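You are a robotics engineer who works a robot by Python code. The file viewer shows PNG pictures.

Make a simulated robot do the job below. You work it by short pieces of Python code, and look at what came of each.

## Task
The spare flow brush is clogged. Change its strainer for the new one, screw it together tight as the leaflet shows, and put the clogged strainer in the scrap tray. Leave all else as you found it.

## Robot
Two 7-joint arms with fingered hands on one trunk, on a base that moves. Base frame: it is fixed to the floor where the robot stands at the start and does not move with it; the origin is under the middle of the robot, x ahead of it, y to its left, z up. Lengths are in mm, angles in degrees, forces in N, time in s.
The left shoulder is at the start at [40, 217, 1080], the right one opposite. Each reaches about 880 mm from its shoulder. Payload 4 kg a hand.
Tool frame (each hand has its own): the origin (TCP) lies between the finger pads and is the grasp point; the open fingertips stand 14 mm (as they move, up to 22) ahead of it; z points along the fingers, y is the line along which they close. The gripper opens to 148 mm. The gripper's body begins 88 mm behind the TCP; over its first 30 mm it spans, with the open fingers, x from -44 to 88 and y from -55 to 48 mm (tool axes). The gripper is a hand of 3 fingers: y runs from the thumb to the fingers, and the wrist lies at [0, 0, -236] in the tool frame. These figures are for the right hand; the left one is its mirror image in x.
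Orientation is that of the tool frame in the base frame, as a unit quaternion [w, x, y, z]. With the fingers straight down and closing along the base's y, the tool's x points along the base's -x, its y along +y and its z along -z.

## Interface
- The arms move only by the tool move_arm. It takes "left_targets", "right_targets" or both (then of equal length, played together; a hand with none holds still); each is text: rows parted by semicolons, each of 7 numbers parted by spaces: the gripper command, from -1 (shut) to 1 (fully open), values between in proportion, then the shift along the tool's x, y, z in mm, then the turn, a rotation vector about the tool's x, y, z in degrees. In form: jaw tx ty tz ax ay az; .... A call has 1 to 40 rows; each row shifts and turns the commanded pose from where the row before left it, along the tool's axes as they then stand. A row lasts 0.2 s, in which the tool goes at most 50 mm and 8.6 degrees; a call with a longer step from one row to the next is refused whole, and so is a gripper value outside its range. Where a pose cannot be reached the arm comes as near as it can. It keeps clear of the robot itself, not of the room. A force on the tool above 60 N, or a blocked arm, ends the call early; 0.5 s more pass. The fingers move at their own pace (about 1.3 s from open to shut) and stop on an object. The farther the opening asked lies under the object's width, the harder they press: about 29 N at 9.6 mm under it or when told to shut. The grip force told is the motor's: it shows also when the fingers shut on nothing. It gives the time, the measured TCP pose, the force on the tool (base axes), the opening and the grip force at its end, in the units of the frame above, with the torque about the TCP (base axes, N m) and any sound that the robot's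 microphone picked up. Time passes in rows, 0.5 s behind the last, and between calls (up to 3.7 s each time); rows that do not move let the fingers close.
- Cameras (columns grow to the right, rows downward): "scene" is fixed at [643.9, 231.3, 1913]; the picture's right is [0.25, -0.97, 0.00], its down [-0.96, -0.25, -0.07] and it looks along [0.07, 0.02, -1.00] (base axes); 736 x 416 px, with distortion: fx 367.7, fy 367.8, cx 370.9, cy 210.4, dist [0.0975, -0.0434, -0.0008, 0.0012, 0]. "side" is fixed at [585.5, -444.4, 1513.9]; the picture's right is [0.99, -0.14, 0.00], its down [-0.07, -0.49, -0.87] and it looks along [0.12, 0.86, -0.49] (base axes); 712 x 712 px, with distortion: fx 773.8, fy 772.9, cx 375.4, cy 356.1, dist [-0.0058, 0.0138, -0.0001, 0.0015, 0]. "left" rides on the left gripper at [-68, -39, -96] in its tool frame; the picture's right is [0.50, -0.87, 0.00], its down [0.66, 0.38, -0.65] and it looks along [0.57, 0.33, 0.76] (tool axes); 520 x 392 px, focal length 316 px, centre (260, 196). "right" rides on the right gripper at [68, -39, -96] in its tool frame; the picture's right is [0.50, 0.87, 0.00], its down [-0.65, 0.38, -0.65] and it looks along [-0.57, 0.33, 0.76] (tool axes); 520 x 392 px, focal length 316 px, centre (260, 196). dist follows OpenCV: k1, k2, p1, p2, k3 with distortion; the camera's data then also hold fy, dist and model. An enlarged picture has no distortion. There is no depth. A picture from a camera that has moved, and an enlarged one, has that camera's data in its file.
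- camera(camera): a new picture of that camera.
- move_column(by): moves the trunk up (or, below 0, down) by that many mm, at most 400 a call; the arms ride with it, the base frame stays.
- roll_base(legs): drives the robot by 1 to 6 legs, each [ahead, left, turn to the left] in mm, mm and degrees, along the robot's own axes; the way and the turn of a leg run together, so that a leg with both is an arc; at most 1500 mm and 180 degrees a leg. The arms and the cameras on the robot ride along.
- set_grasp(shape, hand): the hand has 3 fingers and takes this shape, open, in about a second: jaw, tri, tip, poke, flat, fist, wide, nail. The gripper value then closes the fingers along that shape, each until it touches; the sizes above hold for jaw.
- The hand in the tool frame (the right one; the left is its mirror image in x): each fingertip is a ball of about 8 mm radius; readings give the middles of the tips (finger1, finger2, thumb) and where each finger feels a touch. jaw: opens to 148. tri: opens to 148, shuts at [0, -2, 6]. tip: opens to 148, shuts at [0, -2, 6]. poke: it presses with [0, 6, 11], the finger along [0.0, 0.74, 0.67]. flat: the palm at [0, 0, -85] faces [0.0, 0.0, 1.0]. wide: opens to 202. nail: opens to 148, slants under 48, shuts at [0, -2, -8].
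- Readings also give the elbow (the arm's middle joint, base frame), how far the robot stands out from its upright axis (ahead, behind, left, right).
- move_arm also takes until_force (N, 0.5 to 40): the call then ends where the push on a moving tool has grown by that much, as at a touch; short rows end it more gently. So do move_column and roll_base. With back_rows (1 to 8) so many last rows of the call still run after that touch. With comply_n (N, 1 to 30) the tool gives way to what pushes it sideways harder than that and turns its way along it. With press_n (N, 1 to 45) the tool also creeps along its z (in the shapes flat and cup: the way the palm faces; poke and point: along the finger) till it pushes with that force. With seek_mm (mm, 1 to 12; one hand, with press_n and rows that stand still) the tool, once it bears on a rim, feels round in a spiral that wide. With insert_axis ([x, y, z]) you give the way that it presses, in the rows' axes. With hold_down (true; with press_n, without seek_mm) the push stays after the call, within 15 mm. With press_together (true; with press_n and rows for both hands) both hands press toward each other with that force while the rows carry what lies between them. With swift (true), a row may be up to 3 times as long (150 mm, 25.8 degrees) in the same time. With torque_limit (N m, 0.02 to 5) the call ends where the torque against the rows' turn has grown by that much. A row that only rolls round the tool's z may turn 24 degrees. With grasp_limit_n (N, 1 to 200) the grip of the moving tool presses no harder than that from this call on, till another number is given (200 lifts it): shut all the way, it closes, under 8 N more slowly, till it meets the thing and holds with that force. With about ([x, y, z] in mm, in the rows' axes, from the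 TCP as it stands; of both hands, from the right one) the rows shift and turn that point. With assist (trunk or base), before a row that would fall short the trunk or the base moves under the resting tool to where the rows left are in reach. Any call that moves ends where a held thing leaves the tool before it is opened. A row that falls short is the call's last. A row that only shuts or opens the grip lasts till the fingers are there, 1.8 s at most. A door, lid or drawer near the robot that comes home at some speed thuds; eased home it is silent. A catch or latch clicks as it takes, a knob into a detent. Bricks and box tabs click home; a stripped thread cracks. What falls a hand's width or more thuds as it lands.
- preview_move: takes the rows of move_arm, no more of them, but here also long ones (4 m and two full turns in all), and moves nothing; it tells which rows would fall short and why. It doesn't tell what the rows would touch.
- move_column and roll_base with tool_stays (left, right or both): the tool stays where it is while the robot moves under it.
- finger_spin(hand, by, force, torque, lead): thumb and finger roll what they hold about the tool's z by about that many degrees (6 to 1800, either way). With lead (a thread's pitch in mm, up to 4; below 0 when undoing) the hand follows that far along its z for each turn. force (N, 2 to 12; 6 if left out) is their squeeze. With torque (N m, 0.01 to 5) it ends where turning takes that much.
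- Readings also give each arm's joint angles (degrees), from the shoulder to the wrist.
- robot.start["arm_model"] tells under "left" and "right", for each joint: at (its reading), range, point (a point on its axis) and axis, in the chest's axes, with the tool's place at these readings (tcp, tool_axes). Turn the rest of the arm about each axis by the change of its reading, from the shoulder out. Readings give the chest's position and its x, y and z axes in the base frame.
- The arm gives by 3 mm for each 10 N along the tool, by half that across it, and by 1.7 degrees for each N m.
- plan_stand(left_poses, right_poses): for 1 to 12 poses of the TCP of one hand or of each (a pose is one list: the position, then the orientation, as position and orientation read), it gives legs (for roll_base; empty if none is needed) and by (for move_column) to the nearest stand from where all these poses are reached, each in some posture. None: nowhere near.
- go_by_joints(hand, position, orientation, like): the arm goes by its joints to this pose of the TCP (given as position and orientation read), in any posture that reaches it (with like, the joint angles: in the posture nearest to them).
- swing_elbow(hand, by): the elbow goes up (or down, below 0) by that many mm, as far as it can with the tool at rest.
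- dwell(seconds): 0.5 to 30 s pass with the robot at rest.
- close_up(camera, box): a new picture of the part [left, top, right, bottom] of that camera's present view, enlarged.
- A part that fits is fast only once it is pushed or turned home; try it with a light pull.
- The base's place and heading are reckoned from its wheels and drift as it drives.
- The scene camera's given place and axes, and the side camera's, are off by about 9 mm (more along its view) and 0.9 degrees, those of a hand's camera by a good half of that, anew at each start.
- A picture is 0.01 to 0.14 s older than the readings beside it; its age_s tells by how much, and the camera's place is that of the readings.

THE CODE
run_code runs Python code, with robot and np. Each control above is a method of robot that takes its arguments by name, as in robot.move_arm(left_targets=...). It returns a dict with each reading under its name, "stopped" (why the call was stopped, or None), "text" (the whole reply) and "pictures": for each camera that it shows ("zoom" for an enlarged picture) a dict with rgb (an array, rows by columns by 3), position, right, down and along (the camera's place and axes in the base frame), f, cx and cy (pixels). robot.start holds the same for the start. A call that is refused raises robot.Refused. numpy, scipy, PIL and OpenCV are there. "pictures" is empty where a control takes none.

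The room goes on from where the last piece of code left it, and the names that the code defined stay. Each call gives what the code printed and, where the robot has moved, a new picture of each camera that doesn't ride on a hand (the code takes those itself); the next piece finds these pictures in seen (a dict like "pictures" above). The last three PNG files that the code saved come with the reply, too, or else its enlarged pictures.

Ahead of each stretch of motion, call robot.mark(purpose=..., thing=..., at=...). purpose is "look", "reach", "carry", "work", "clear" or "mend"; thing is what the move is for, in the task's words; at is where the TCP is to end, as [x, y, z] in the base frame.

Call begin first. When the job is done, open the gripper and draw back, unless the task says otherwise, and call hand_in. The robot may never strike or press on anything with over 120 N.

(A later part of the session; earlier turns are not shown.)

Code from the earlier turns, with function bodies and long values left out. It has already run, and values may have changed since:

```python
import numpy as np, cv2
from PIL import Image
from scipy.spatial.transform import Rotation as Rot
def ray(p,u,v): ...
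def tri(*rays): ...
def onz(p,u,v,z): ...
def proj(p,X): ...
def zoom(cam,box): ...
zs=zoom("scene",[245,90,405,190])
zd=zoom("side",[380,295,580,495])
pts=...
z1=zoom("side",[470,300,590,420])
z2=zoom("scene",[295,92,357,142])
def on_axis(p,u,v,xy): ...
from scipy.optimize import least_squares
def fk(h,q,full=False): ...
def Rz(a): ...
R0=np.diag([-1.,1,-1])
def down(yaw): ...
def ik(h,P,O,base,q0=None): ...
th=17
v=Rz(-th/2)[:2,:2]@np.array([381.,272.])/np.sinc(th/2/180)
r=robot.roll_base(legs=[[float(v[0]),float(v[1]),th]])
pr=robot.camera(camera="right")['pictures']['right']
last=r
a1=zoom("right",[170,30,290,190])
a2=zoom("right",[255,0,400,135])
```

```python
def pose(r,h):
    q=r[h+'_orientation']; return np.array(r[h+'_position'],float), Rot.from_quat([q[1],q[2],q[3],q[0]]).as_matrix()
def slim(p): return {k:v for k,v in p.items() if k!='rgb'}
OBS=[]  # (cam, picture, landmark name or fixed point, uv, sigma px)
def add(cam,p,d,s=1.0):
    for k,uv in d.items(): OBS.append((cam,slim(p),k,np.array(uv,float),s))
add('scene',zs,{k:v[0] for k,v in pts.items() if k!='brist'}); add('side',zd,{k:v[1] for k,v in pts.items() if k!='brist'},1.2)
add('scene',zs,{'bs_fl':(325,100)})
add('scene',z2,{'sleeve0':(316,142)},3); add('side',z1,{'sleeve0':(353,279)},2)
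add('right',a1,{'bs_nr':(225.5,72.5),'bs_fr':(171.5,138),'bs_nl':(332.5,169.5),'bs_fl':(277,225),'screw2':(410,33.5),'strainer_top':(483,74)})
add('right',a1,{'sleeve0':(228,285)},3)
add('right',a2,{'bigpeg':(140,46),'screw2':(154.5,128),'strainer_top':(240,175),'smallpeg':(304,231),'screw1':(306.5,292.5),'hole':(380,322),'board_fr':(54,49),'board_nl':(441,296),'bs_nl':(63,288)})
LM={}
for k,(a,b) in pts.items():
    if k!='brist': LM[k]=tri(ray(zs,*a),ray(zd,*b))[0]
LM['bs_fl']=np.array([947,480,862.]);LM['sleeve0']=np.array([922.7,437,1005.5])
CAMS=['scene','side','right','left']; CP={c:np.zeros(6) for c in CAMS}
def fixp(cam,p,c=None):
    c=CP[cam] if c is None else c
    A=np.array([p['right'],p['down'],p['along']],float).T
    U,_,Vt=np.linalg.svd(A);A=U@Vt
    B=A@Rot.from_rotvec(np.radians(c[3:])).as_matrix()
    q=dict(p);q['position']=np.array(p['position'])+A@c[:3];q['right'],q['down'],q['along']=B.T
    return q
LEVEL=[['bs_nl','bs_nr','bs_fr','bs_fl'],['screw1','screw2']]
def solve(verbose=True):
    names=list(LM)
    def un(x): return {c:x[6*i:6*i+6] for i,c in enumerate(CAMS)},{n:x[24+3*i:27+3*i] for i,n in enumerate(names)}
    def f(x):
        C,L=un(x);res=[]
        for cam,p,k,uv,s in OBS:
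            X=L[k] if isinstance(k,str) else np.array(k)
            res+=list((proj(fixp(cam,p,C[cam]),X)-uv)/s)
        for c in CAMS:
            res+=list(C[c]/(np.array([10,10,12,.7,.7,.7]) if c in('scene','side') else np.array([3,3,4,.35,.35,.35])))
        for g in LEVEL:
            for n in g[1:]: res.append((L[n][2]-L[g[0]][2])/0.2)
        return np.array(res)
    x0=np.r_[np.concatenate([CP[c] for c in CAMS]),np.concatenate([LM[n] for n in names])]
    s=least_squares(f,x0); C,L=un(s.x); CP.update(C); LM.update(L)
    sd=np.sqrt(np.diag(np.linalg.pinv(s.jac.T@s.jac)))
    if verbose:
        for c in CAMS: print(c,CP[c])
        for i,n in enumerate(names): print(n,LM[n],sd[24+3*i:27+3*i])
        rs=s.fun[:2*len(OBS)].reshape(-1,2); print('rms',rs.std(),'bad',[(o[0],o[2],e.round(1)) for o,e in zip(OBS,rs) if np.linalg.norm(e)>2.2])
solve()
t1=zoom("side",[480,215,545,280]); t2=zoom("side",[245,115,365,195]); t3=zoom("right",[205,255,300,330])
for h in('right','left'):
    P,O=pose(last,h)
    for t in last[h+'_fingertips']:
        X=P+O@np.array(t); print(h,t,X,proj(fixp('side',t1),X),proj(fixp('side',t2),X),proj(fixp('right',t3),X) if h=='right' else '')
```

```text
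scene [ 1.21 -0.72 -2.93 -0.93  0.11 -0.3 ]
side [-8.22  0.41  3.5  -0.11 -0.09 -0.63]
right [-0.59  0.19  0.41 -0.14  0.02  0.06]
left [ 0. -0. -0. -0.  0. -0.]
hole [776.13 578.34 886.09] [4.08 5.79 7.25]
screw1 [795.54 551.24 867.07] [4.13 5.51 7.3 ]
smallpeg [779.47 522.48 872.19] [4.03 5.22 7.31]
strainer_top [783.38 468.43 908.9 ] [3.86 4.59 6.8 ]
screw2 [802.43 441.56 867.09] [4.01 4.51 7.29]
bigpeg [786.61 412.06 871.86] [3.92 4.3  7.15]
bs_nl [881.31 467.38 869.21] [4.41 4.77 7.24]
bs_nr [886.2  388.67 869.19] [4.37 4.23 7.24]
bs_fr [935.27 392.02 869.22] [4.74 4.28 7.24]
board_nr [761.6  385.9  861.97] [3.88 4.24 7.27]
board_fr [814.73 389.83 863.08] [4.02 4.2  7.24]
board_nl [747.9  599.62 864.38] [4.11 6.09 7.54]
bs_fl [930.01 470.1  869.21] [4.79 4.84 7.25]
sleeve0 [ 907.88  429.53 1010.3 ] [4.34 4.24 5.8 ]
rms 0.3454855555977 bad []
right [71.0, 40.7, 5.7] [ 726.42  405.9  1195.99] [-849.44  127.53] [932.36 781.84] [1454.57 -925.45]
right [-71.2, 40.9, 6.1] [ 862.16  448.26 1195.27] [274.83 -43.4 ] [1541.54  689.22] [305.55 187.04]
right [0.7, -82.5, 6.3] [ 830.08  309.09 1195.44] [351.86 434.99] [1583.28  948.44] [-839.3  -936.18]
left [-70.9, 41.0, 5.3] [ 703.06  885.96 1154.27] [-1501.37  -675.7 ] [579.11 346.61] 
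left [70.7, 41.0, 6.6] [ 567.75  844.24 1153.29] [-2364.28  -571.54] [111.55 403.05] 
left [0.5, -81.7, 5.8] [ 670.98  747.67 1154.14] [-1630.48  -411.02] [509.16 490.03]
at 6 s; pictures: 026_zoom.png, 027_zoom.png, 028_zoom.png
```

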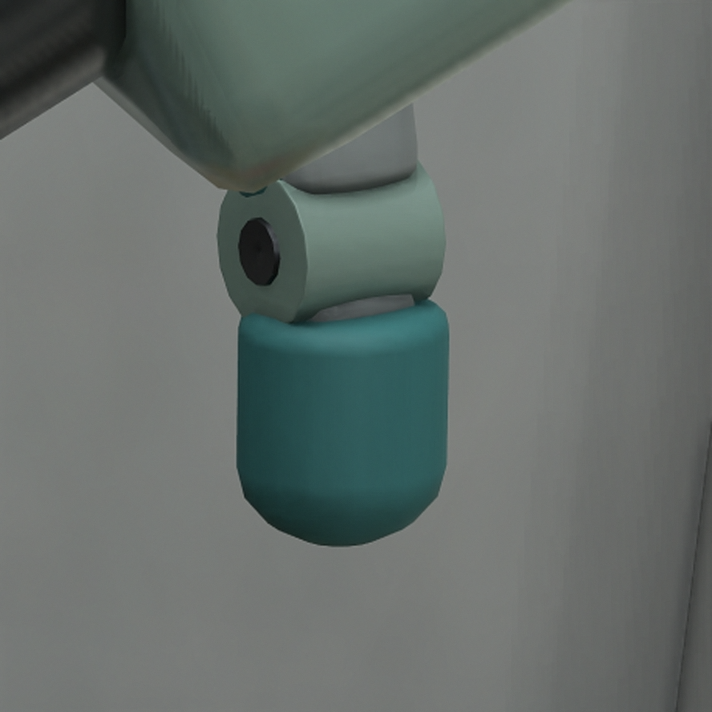

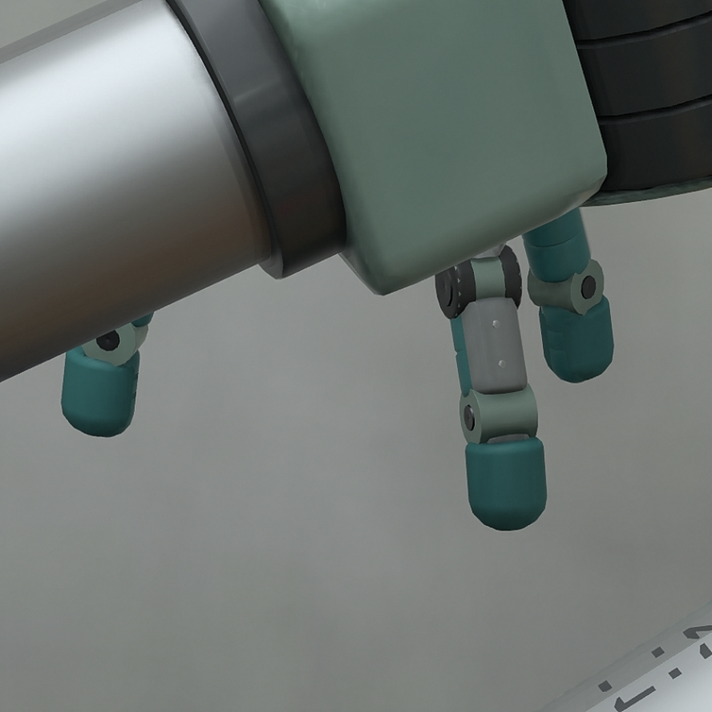

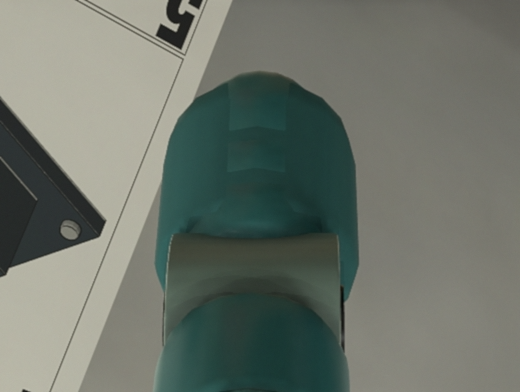

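```python
def tipw(r,h,i):
    P,O=pose(r,h); return tuple(P+O@np.array(r[h+'_fingertips'][i]))
OBS.append(('side',slim(t1),tipw(last,'right',2),np.array([343,465.]),np.array([5,12.])))
for i,uv in enumerate([(577,355),(98,409),(506,500)]): OBS.append(('side',slim(t2),tipw(last,'left',i),np.array(uv,float),np.array([3,5.])))
OBS.append(('right',slim(t3),tipw(last,'right',1),np.array([260,152.]),np.array([4,14.])))
solve()
def yaw_of(O): 
    M=O@R0.T; return np.degrees(np.arctan2(M[1,0],M[0,0]))
def jw(w): return float(np.clip(2*w/148-1,-1,1))
def rows_from(P0,O0,seq):
    out=[];P,O=np.array(P0,float),O0
    for (Pn,On,j) in seq:
        d=O.T@(np.array(Pn)-P); rv=np.degrees(Rot.from_matrix(O.T@On).as_rotvec())
        out.append("%.4f %.3f %.3f %.3f %.3f %.3f %.3f"%(j,*d,*rv)); P,O=np.array(Pn,float),On
    return "; ".join(out)
from scipy.interpolate import PchipInterpolator
def path(r,h,wps,vmax=42,wmax=8.0,nmin=2,ease=True):
    """wps: list of (xyz, yaw, jaw); one smooth path through them from the present pose"""
    P0,O0=pose(r,h); y0=yaw_of(O0); y0+=360*round((YAW[h]-y0)/360)
    K=np.array([[*P0,y0,JAW[h]]]+[[*p,y,j] for p,y,j in wps],float)
    seg=np.maximum(np.linalg.norm(np.diff(K[:,:3],axis=0),axis=1)/vmax,np.abs(np.diff(K[:,3]))/wmax)+1e-3
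    s=np.r_[0,np.cumsum(seg)]; I=PchipInterpolator(s,K)
    for n in range(max(nmin,int(np.ceil(s[-1]))),41):
        w=np.ones(n)
        if ease and n>=4: w[0]=w[-1]=0.5
        Q=I(np.r_[0,np.cumsum(w)]/w.sum()*s[-1])
        if np.linalg.norm(np.diff(Q[:,:3],axis=0),axis=1).max()<=min(49,vmax*1.15) and np.abs(np.diff(Q[:,3])).max()<=wmax*1.05: break
    return rows_from(P0,O0,[(q[:3],down(q[3]),np.clip(q[4],-1,1)) for q in Q[1:]])
YAW={'right':17.,'left':17.}; JAW={'right':1.,'left':1.}
def show(r,h):
    P,O=pose(r,h)
    print('t',r['t'],'stopped',r['stopped'],'| P',P,'yaw %.1f'%yaw_of(O),'tilt',np.degrees(O[:2,2]),'F',r[h+'_contact_force'],'T',r[h+'_wrist_torque'],'w',r[h+'_width'],'g',r[h+'_gripper_force'])
    print('   tips',r[h+'_fingertips'],'q',r[h+'_joint angles'])
    for l in r['text'].split('\n'):
        if not (l.startswith(('left_','right_','t:','trunk','robot x','stands','chest','at '))) or 'touch' in l or 'mean' in l: print('   >',l)
def go(h,wps,vmax=42,wmax=8.0,nmin=2,extra='',preview=False,**kw):
    global last
    rows=path(last,h,wps,vmax,wmax,nmin)+extra
    if preview: print(robot.preview_move(**{h+'_targets':rows})['text']); return
    last=robot.move_arm(**{h+'_targets':rows},**kw); YAW[h]=wps[-1][1]; JAW[h]=wps[-1][2]; show(last,h); return last
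B=LM['sleeve0']
go('right',[((B[0],B[1],B[2]+90),-22,jw(75))],preview=True)
```

```text
scene [-2.56 -3.12 -0.56 -0.81 -0.07 -0.43]
side [-3.13 -4.09 12.84 -0.12 -0.29 -0.59]
right [ 4.04  3.85  4.66 -0.41  0.01 -0.08]
left [-0. -0. -0.  0. -0. -0.]
hole [777.94 586.14 886.63] [1.67 3.89 3.58]
screw1 [797.4  559.18 867.63] [1.77 3.62 3.55]
smallpeg [781.4  530.34 872.79] [1.69 3.45 3.6 ]
strainer_top [785.29 476.2  909.58] [1.59 2.91 3.17]
screw2 [804.49 449.62 867.65] [1.75 2.88 3.54]
bigpeg [788.74 420.07 872.53] [1.71 2.73 3.45]
bs_nl [883.27 475.71 869.56] [2.04 2.96 3.5 ]
bs_nr [888.25 397.07 869.54] [2.02 2.61 3.49]
bs_fr [937.25 400.52 869.56] [2.29 2.64 3.5 ]
board_nr [763.88 393.89 862.75] [1.73 2.77 3.58]
board_fr [816.87 398.01 863.67] [1.81 2.65 3.52]
board_nl [749.76 607.38 864.96] [1.65 4.19 3.81]
bs_fl [932.   478.57 869.56] [2.33 2.99 3.5 ]
sleeve0 [ 909.84  437.48 1010.47] [1.79 2.55 2.4 ]
rms 0.4332840051854624 bad []
every row is in reach
right fingertips at the last pose, as now bent (base frame): [[858.0, 500.0, 1096.0], [989.0, 447.0, 1097.0], [877.0, 359.0, 1096.0]]
at 6 s; pictures: scene, side
```

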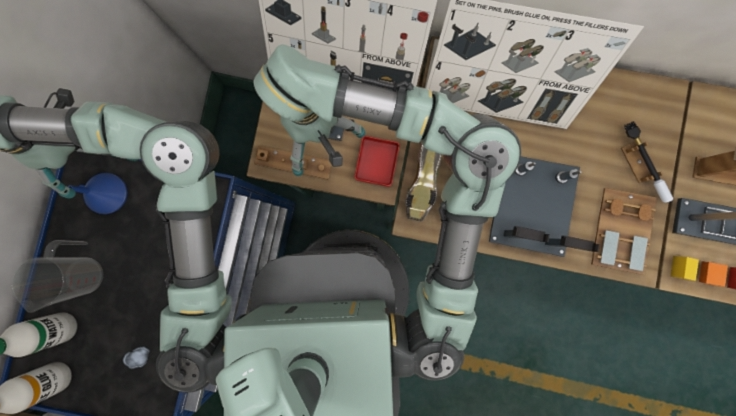

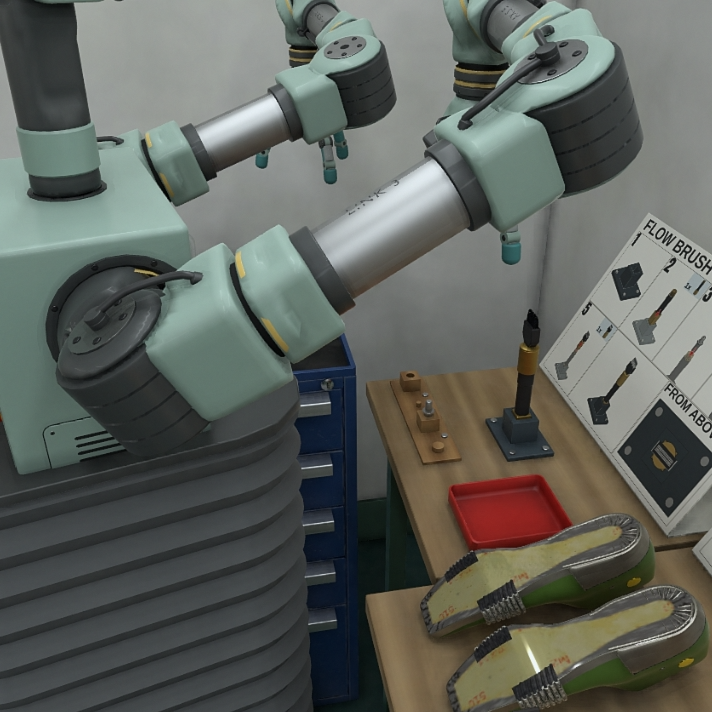

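```python
robot.mark(purpose="reach",thing="flow brush head",at=[910,437,1005])
go('right',[((B[0],B[1],B[2]+88),-22,jw(75))])
pr=robot.camera(camera="right")['pictures']['right']; Image.fromarray(pr['rgb']).save('r.png')
b1=zoom("side",[460,240,600,380]); Image.fromarray(b1['rgb']).save('b1.png')
```

```text
t 9.0 stopped None | P [ 909.3  436.3 1101.2] yaw -21.9 tilt [ 0.18 -0.27] F [-0.2, 0.6, -0.1] T [0.0, 0.0, 0.01] w 74.7 g 0.2
   tips [[40.1, 23.0, 5.8], [-39.0, 22.1, 6.0], [0.3, -44.8, 5.5]] q [106.0, 5.2, -95.4, 65.0, -112.0, 114.0, 151.1]
   > right joints allow a turn about the tool's z of: [20.0, -320.0]
at 9 s; pictures: scene, side, r.png, b1.png
```

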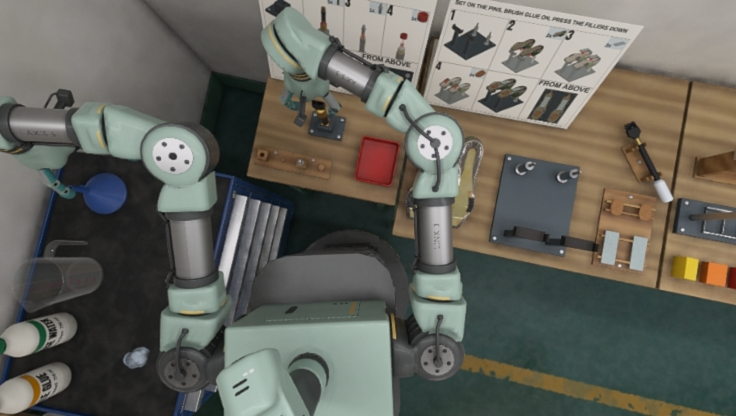

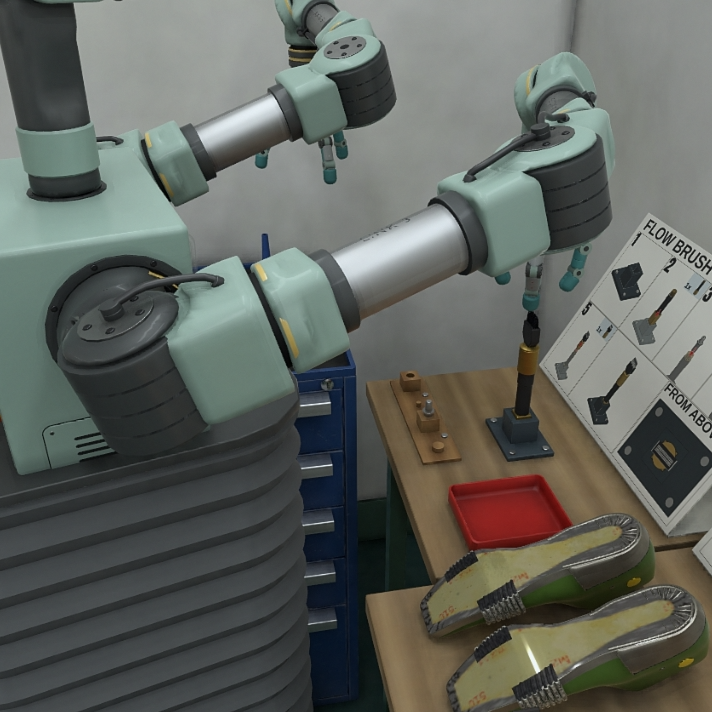

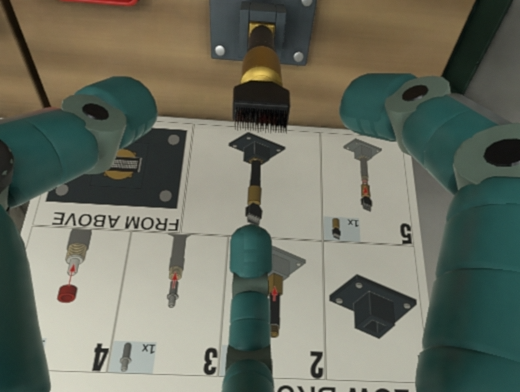

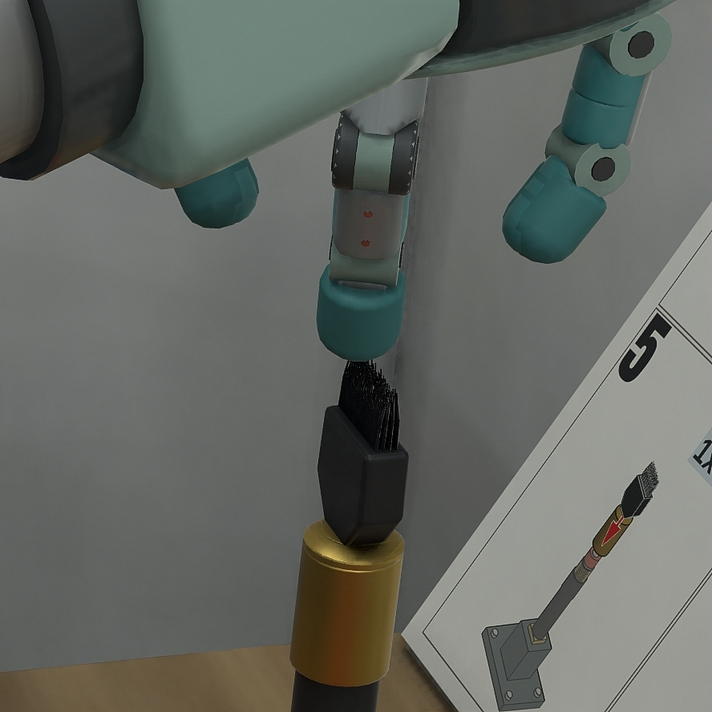

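```python
c1=zoom("right",[190,0,340,113])
for i in range(3): print(i,proj(fixp('side',b1),tipw(last,'right',i)),proj(fixp('right',pr),tipw(last,'right',i)))
for k in ['sleeve0','bs_fl','bs_fr','bs_nl']: print(k,proj(fixp('right',c1),LM[k]))
```

```text
0 [236.93 199.7 ] [365.37 111.34]
1 [548.82 233.77] [251.76 240.83]
2 [372.81 325.26] [137.1  113.47]
sleeve0 [230.18 286.8 ]
bs_fl [369.58 187.81]
bs_fr [ 93.92 166.08]
bs_nl [399.86 -11.59]
at 9 s; pictures: 035_zoom.png
```

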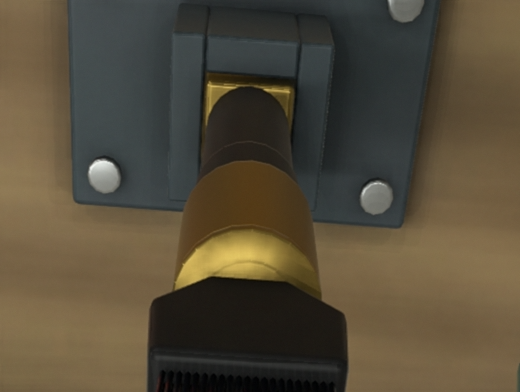

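```python
add('right',c1,{'bs_fr':(104.5,174),'bs_fl':(376.5,196),'bs_nl':(406,3)},1.5); add('right',c1,{'sleeve0':(248,294)},3)
for i,uv in enumerate([(222,192),(538,226),(360,322)]): OBS.append(('side',slim(b1),tipw(last,'right',i),np.array(uv,float),np.array([4 if i<2 else 2,5.])))
OBS.append(('right',slim(pr),tipw(last,'right',1),np.array([251,243.]),np.array([1,4.])))
solve()
for i in range(3): print(i,proj(fixp('side',b1),tipw(last,'right',i)),proj(fixp('right',pr),tipw(last,'right',i)))
```

```text
scene [ -6.24   0.36 -12.01  -0.59   0.18  -0.26]
side [-12.14  -1.18  -1.89  -0.14   0.21  -0.77]
right [ 5.05  4.32  4.98 -0.61 -0.33 -0.14]
left [-0. -0.  0. -0.  0. -0.]
hole [781.44 591.33 878.93] [0.83 1.97 2.15]
screw1 [801.3  563.82 859.63] [0.81 1.62 1.93]
smallpeg [784.84 534.54 864.79] [0.79 1.59 2.07]
strainer_top [788.37 479.45 902.33] [0.7  1.16 1.71]
screw2 [808.11 452.27 859.65] [0.71 1.08 1.93]
bigpeg [791.9  422.25 864.55] [0.75 0.98 1.8 ]
bs_nl [888.85 478.6  861.97] [0.65 0.89 1.85]
bs_nr [893.33 398.51 861.96] [0.66 0.72 1.85]
bs_fr [943.36 402.02 861.98] [0.66 0.57 1.85]
board_nr [766.42 395.76 854.37] [0.91 1.21 1.9 ]
board_fr [820.55 399.67 855.66] [0.73 0.86 1.84]
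board_nl [752.94 612.97 856.72] [0.88 2.22 2.32]
bs_fl [938.21 481.46 861.98] [0.79 0.85 1.86]
sleeve0 [ 914.62  440.64 1005.29] [0.69 0.66 1.21]
rms 0.5848620589557215 bad [('side', (np.float64(567.7474914127822), np.float64(844.235053842555), np.float64(1153.2920297823505)), array([ 2.6, -0.1]))]
0 [227.85 194.9 ] [365.02 108.54]
1 [534.43 229.53] [251.51 238.87]
2 [362.55 318.52] [135.96 110.81]
at 9 s; pictures: none, as the robot has not moved
```

```python
B=LM['sleeve0'].copy()
go('right',[((B[0],B[1],1050),-24,jw(60)),((B[0],B[1],997),-24,jw(44))],vmax=28)
pr=robot.camera(camera="right")['pictures']['right']; Image.fromarray(pr['rgb']).save('r.png')
b1=zoom("side",[470,290,590,410]); Image.fromarray(b1['rgb']).save('b1.png')
for i in range(3): print(i,proj(fixp('side',b1),tipw(last,'right',i)),proj(fixp('right',pr),tipw(last,'right',i)))
print(proj(fixp('right',pr),B))
```

```text
t 10.6 stopped None | P [911.4 441.3 995.4] yaw -24.1 tilt [-0.09  0.14] F [0.1, -0.6, -0.7] T [-0.01, 0.04, -0.04] w 43.2 g 0.0
   tips [[25.3, 13.5, 6.6], [-25.2, 14.4, 6.1], [-0.3, -30.2, 6.0]] q [95.0, 5.8, -96.1, 67.6, -116.3, 104.6, 159.8]
   > right joints allow a turn about the tool's z of: [30.0, -330.0]
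0 [227.5  356.94] [320.61 126.51]
1 [444.77 385.75] [253.86 214.84]
2 [314.59 461.93] [179.05 127.73]
[249.58 195.04]
at 11 s; pictures: scene, side, r.png, b1.png
```

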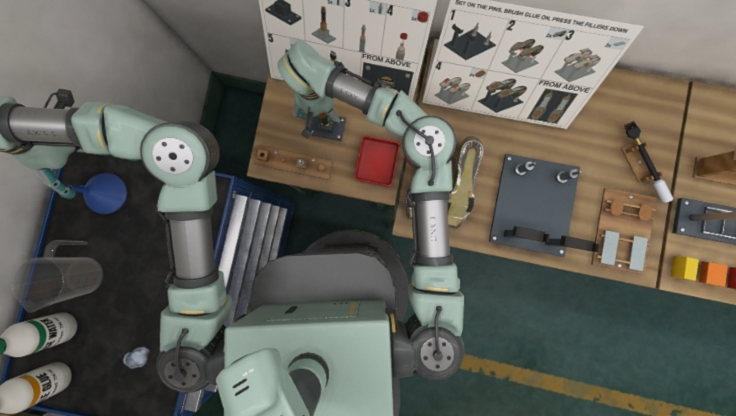

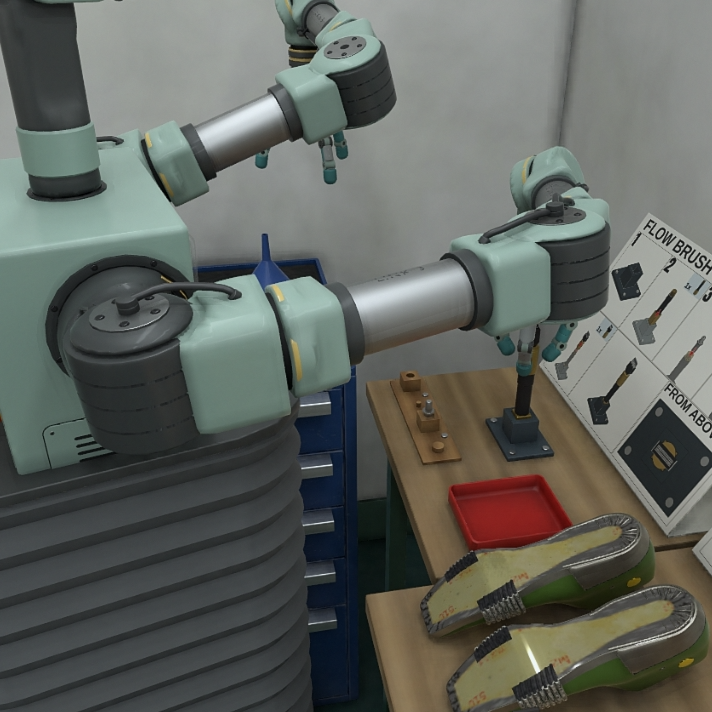

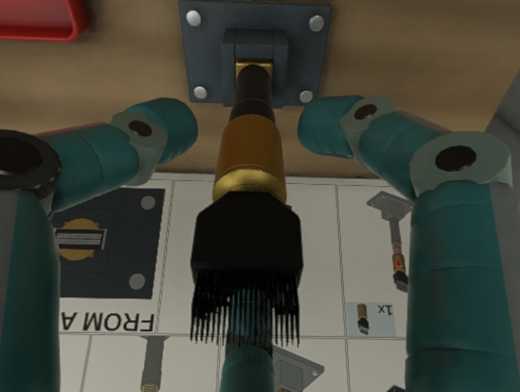

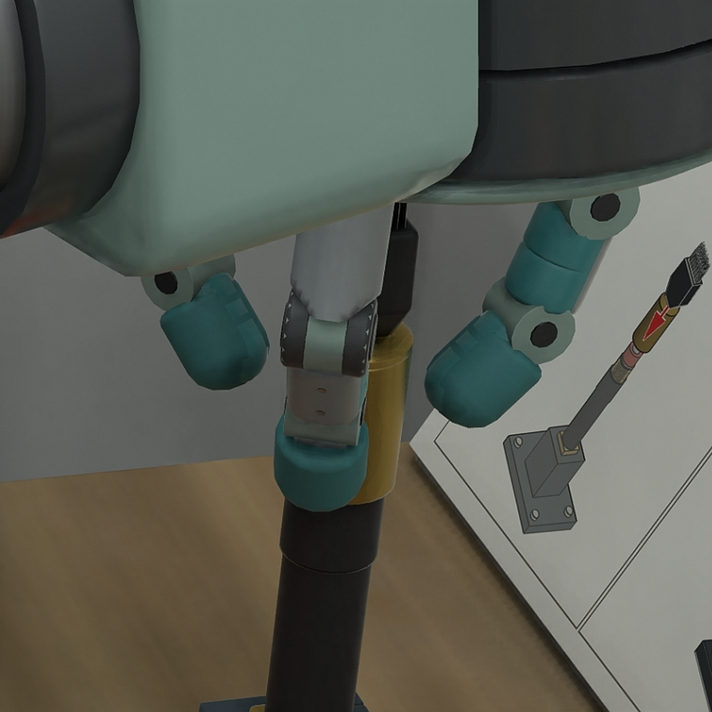

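```python
def draw(p,cam,circles=(),points=(),name='o.png',scale=2):
    q=fixp(cam,p); im=cv2.resize(np.ascontiguousarray(p['rgb']),None,fx=scale,fy=scale,interpolation=cv2.INTER_CUBIC)
    for (c,rad) in circles:
        for a in np.linspace(0,2*np.pi,48,endpoint=False):
            u=(proj(q,np.array(c)+rad*np.array([np.cos(a),np.sin(a),0]))+0.0)*scale; cv2.circle(im,(int(round(u[0])),int(round(u[1]))),1,(0,255,0),-1)
    for X in points:
        u=proj(q,X)*scale; cv2.drawMarker(im,(int(round(u[0])),int(round(u[1]))),(255,0,0),cv2.MARKER_CROSS,10,1)
    Image.fromarray(im).save(name)
c2=zoom("right",[100,0,400,226])
draw(c2,'right',[(B,13.5),(B-[0,0,36.2],13.5)],[LM[k] for k in('bs_nl','bs_nr','bs_fr','bs_fl')]+[tipw(last,'right',i) for i in range(3)])
```

```text
at 11 s; pictures: o.png
```

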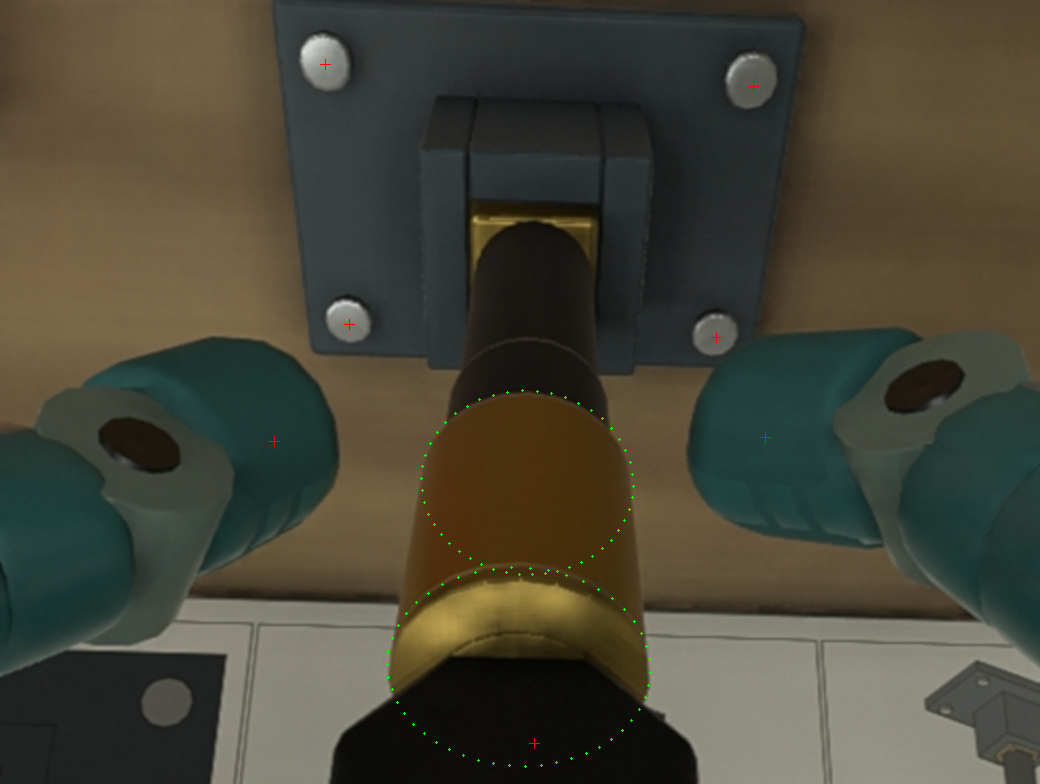

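```python
def rel(h,steps,**kw):
    """steps: (dxyz in base axes, dyaw, jaw)"""
    global last
    O=down(YAW[h]); rows=[]; y=YAW[h]
    for d,dy,j in steps:
        t=down(y).T@np.array(d,float); rows.append("%.4f %.3f %.3f %.3f 0 0 %.3f"%(j,*t,-dy)); y+=dy
    last=robot.move_arm(**{h+'_targets':"; ".join(rows)},**kw)
    ym=yaw_of(pose(last,h)[1])
    if last['stopped']:
        mid=(y+YAW[h])/2; y=ym+360*round((mid-ym)/360)
    YAW[h]=y; JAW[h]=steps[-1][2]; show(last,h); return last
def circ(r,h):
    T=np.array(r[h+'_fingertips']); A=2*(T[1:,:2]-T[0,:2]); b=(T[1:,:2]**2).sum(1)-(T[0,:2]**2).sum()
    c=np.linalg.solve(A,b); rad=np.linalg.norm(T[0,:2]-c); P,O=pose(r,h)
    print('   grip centre tool',c,'dia %.1f'%(2*(rad-8)),'base',P+O@np.r_[c,T[:,2].mean()]); return P+O@np.r_[c,T[:,2].mean()]
Z=(0,0,0)
rel('right',[((2.8,-0.7,0.5),0,jw(34)),(Z,0,-1),(Z,0,-1),(Z,0,-1)])
circ(last,'right')
b1=zoom("side",[470,310,590,430])
```

```text
t 13.4 stopped None | P [916.7 440.5 995.9] yaw -24.1 tilt [-0.2   0.16] F [0.3, 0.0, -0.3] T [0.04, 0.05, -0.01] w 21.7 g 29.3
   tips [[15.6, 10.6, 5.7], [-14.8, 7.9, 5.4], [-0.2, -14.5, 4.8]] q [95.0, 5.8, -96.1, 66.9, -116.2, 104.6, 159.1]
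   > left_mean force: [0.1, 0.03, -0.13]
   > right_mean force: [-0.36, 0.13, 0.03]
   > right_touch: [[13.1, 6.3, 4.9], [-10.8, 6.8, 5.3], [1.2, -10.1, 4.8]]
   > right joints allow a turn about the tool's z of: [30.0, -330.0]
   grip centre tool [1.02 2.25] dia 17.6 base [916.67 442.99 990.61]
at 14 s; pictures: scene, side, 042_zoom.png
```

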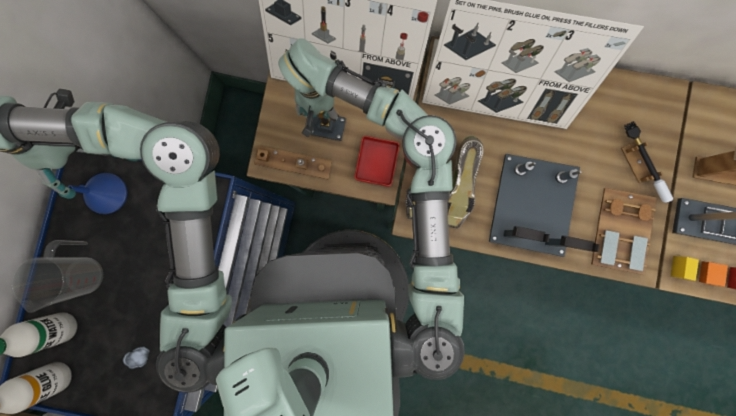

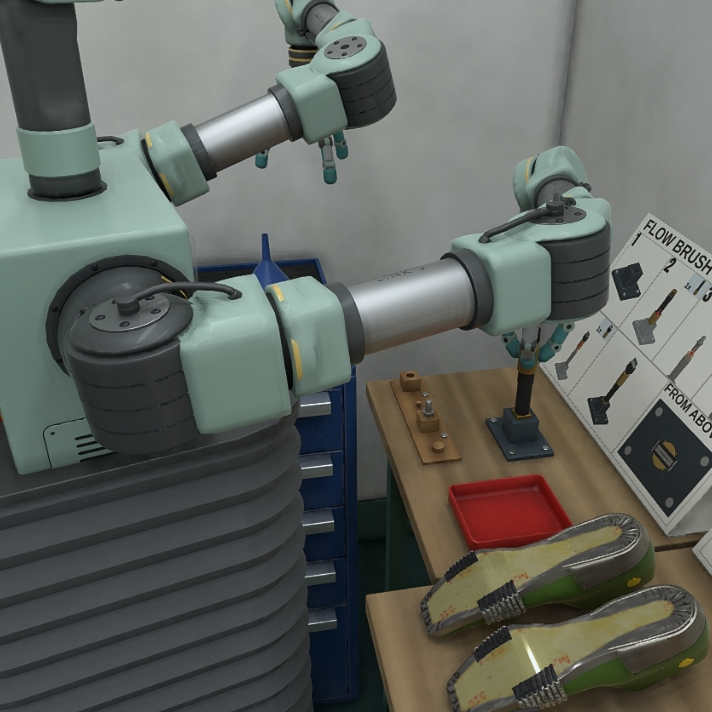

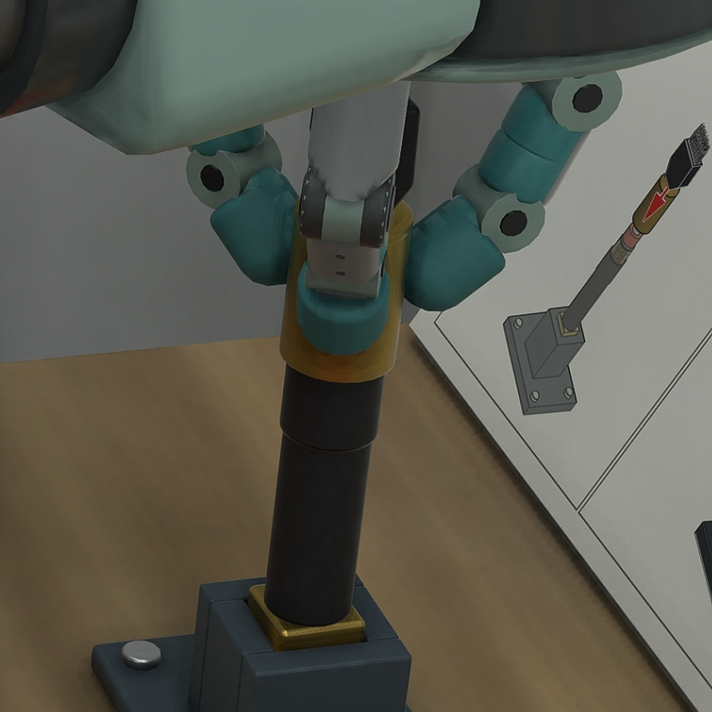

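```python
robot.mark(purpose="work",thing="flow brush head (unscrew)",at=[915,441,1000])
AB=[0.8,1.7,0]
rel('right',[(Z,2,-1),(Z,3,-1),(Z,3,-1)],about=AB); circ(last,'right')
pr=robot.camera(camera="right")['pictures']['right']; Image.fromarray(pr['rgb']).save('r.png')
b1=zoom("side",[470,310,590,430]); Image.fromarray(b1['rgb']).save('b1.png')
```

```text
t 14.7 stopped None | P [915.5 439.8 997.5] yaw -16.3 tilt [-0.44  0.18] F [-3.4, 1.6, -0.5] T [0.04, 0.04, -0.2] w 22.1 g 29.1
   tips [[15.0, 11.4, 4.5], [-16.5, 6.4, 4.9], [0.3, -14.9, 3.8]] q [95.4, 5.8, -96.8, 66.6, -115.0, 104.1, 151.1]
   > right_touch: [[12.3, 7.9, 4.9], [-11.7, 7.7, 4.3], [0.0, -11.4, 4.2]]
   > right joints allow a turn about the tool's z of: [40.0, -320.0]
   grip centre tool [0.29 2.37] dia 18.5 base [915.86 442.16 993.1 ]
at 15 s; pictures: scene, side, r.png, b1.png
```

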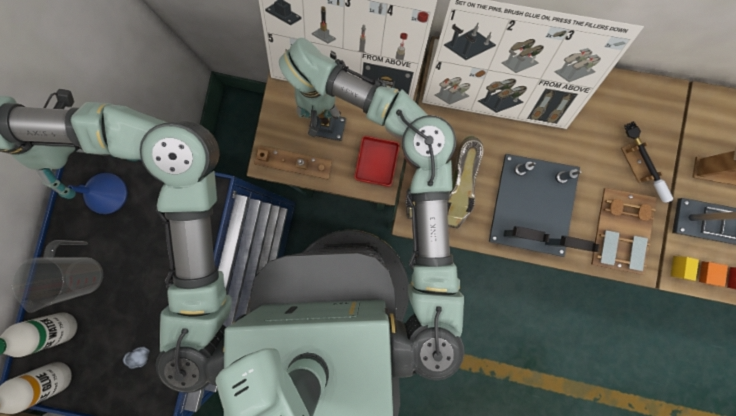

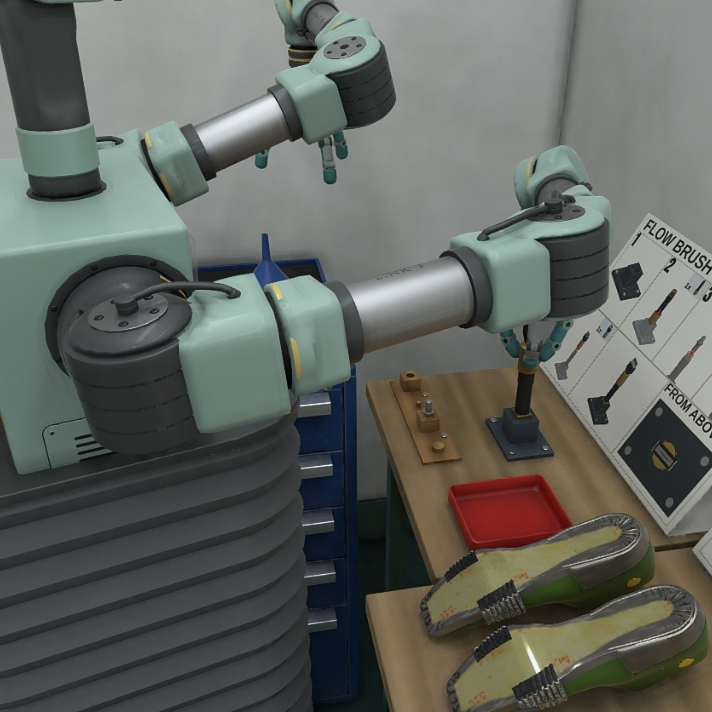

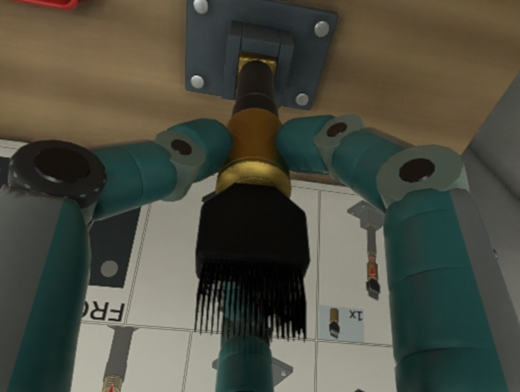

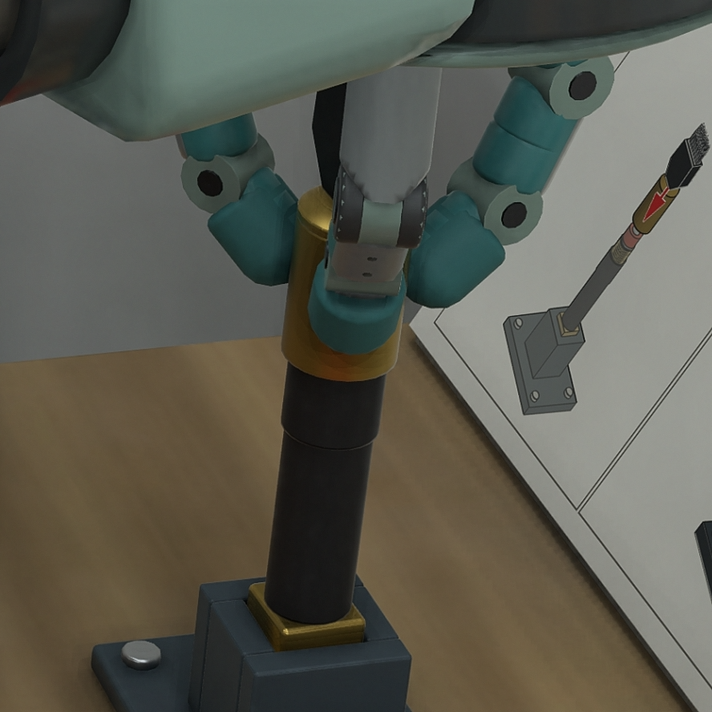

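```python
rel('right',[(Z,4,-1),(Z,6,-1),(Z,8,-1),(Z,9,-1),((0,0,0.1),8,-1)],about=AB); circ(last,'right')
pr=robot.camera(camera="right")['pictures']['right']; Image.fromarray(pr['rgb']).save('r.png')
b1=zoom("side",[470,310,590,430]); Image.fromarray(b1['rgb']).save('b1.png')
```

```text
t 16.4 stopped None | P [917.7 439.6 997.1] yaw 19.0 tilt [-0.36  0.06] F [3.2, -0.6, -1.1] T [0.01, 0.06, 0.06] w 21.6 g 29.1
   tips [[23.0, 2.7, 5.9], [-5.7, 12.5, 2.6], [-0.2, -13.8, 3.6]] q [97.0, 5.3, -99.9, 66.1, -111.3, 101.6, 116.4]
   > right_touch: [[19.6, 1.6, 6.5], [-2.4, 10.4, 3.4], [2.3, -11.4, 4.1]]
   > right joints allow a turn about the tool's z of: [60.0, -290.0]
   grip centre tool [6.51 1.33] dia 17.1 base [911.09 438.74 993.11]
at 16 s; pictures: scene, side, r.png, b1.png
```

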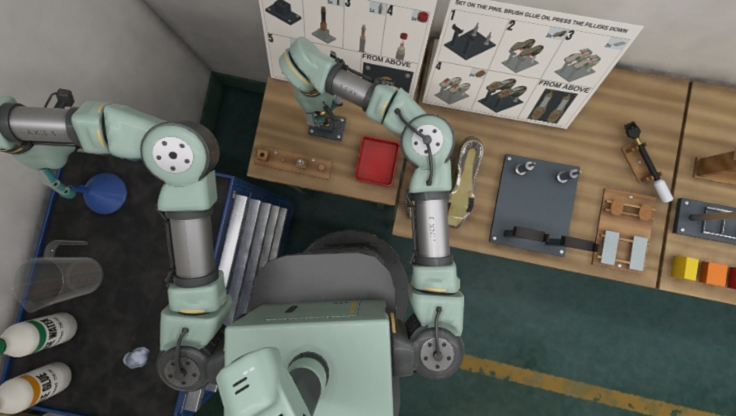

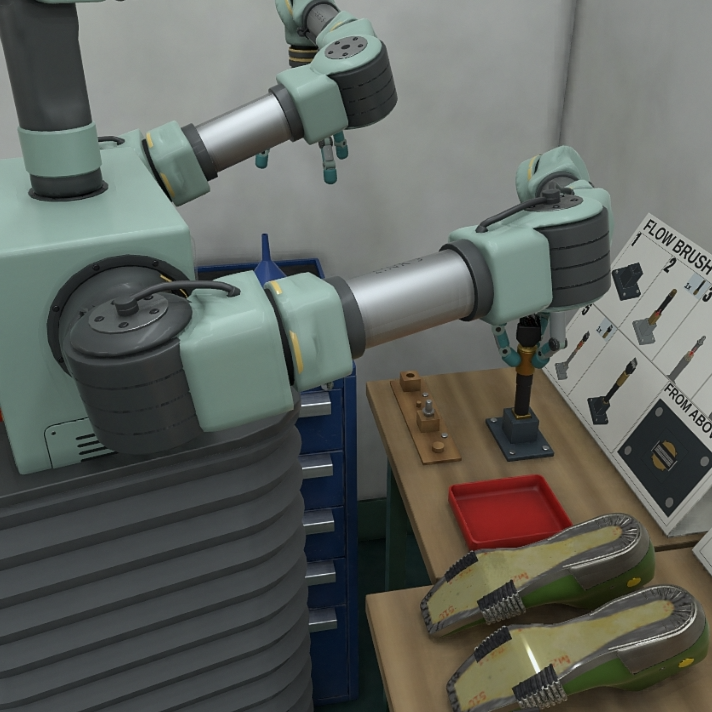

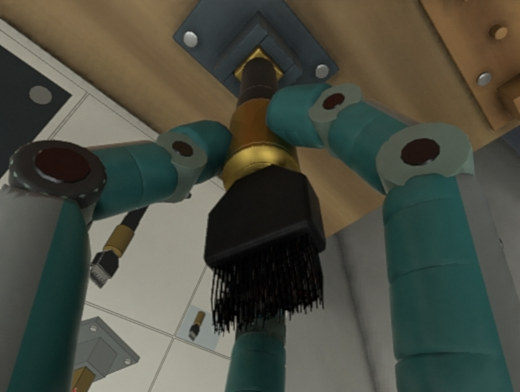

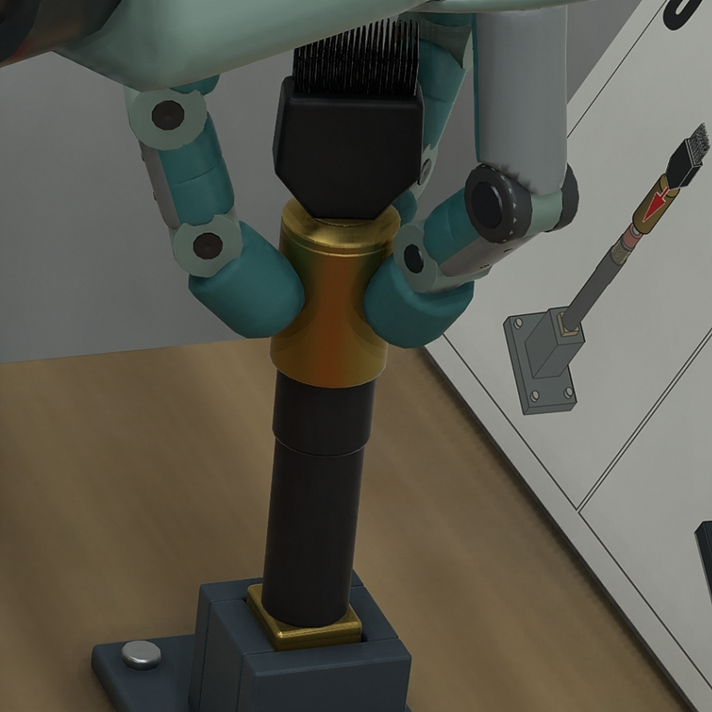

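```python
rel('right',[(Z,0,jw(38)),((-0.6,0.4,0),-10,jw(38)),((-0.7,0.4,0),-8,jw(38)),((-0.6,0.3,0),-8,jw(38)),(Z,-18,jw(38)),(Z,0,-1),(Z,0,-1)],grasp_limit_n=9) if False else None
rel('right',[(Z,0,jw(38)),((-1.9,1.1,0),-6,jw(38)),(Z,-20,jw(38)),(Z,-18,jw(38)),(Z,0,-1),(Z,0,-1)],grasp_limit_n=9)
circ(last,'right')
pr=robot.camera(camera="right")['pictures']['right']; Image.fromarray(pr['rgb']).save('r.png')
b1=zoom("side",[470,310,590,430]); Image.fromarray(b1['rgb']).save('b1.png')
```

```text
t 19.7 stopped None | P [915.5 440.6 996.2] yaw -25.1 tilt [-0.29  0.3 ] F [-0.4, -0.1, 0.2] T [-0.03, -0.01, 0.0] w 24.0 g 6.1
   tips [[16.7, 8.7, 5.9], [-14.4, 9.2, 6.1], [-0.2, -19.0, 4.7]] q [95.2, 5.6, -96.3, 66.8, -115.8, 104.3, 160.2]
   > left_mean force: [-0.42, -0.25, -0.36]
   > right_mean force: [0.37, 0.07, -0.02]
   > right_touch: [[12.9, 6.9, 5.8], [-9.5, 5.3, 6.8], [-0.7, -13.4, 5.0]]
   > right joints allow a turn about the tool's z of: [30.0, -330.0]
   grip centre tool [ 0.99 -0.72] dia 20.6 base [914.26 440.4  990.64]
at 20 s; pictures: scene, side, r.png, b1.png
```

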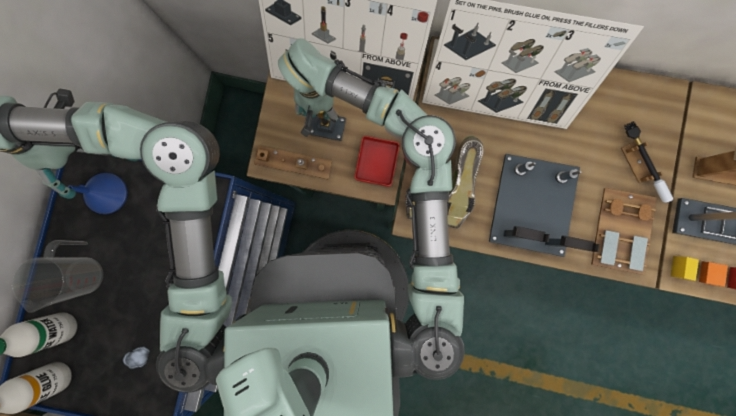

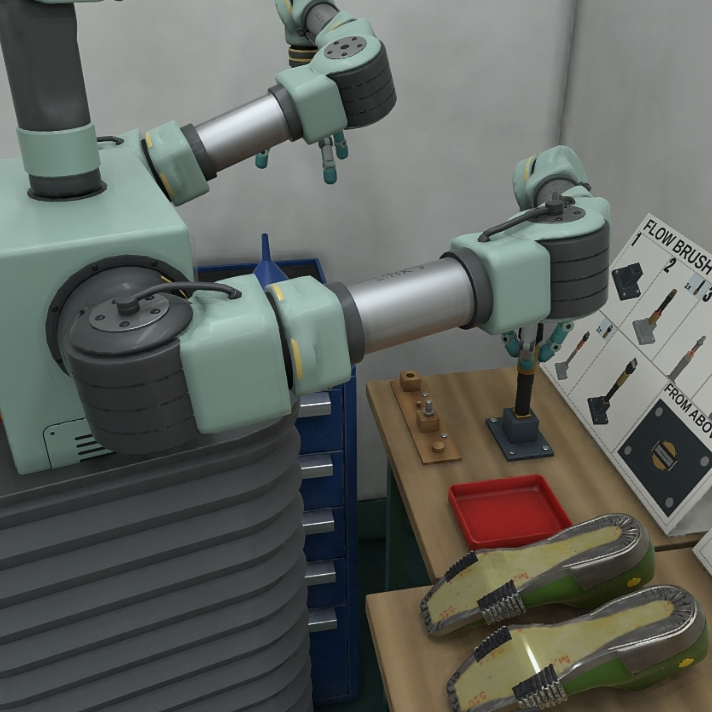

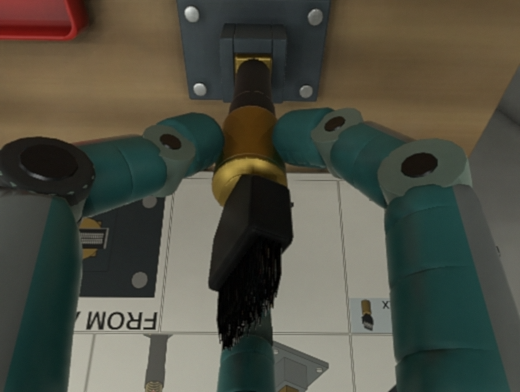

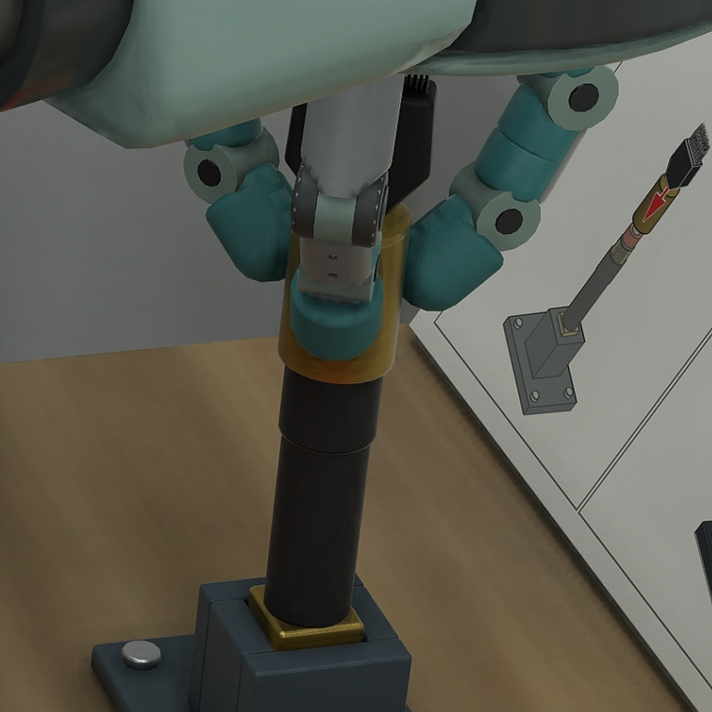

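```python
def turn(h,deg,dz,j,step=22,**kw):
    n=int(np.ceil(abs(deg)/step))+1; w=np.ones(n); w[0]=w[-1]=0.5; w/=w.sum()
    return rel(h,[((0,0,dz*x),deg*x,j) for x in w],**kw)
try:
    turn('right',320,1.8,-1)
except robot.Refused as e:
    print('refused',e)
circ(last,'right')
pr=robot.camera(camera="right")['pictures']['right']; Image.fromarray(pr['rgb']).save('r.png')
b1=zoom("side",[470,310,590,430]); Image.fromarray(b1['rgb']).save('b1.png')
```

```text
t 23.5 stopped None | P [914.9 441.3 999. ] yaw -65.3 tilt [0.12 0.19] F [-0.8, -0.1, -0.2] T [0.0, 0.02, 0.0] w 23.4 g 8.7
   tips [[17.7, 9.3, 5.2], [-15.0, 8.0, 6.1], [-0.2, -19.0, 4.7]] q [103.7, 3.4, -112.8, 66.6, -95.1, 90.3, -156.4]
   > right_touch: [[11.4, 6.6, 5.4], [-10.4, 6.4, 6.5], [1.0, -12.9, 5.3]]
   > right joints allow a turn about the tool's z of: [350.0, -10.0]
   grip centre tool [ 1.71 -0.4 ] dia 21.4 base [913.84 442.71 993.67]
at 24 s; pictures: scene, side, r.png, b1.png
```

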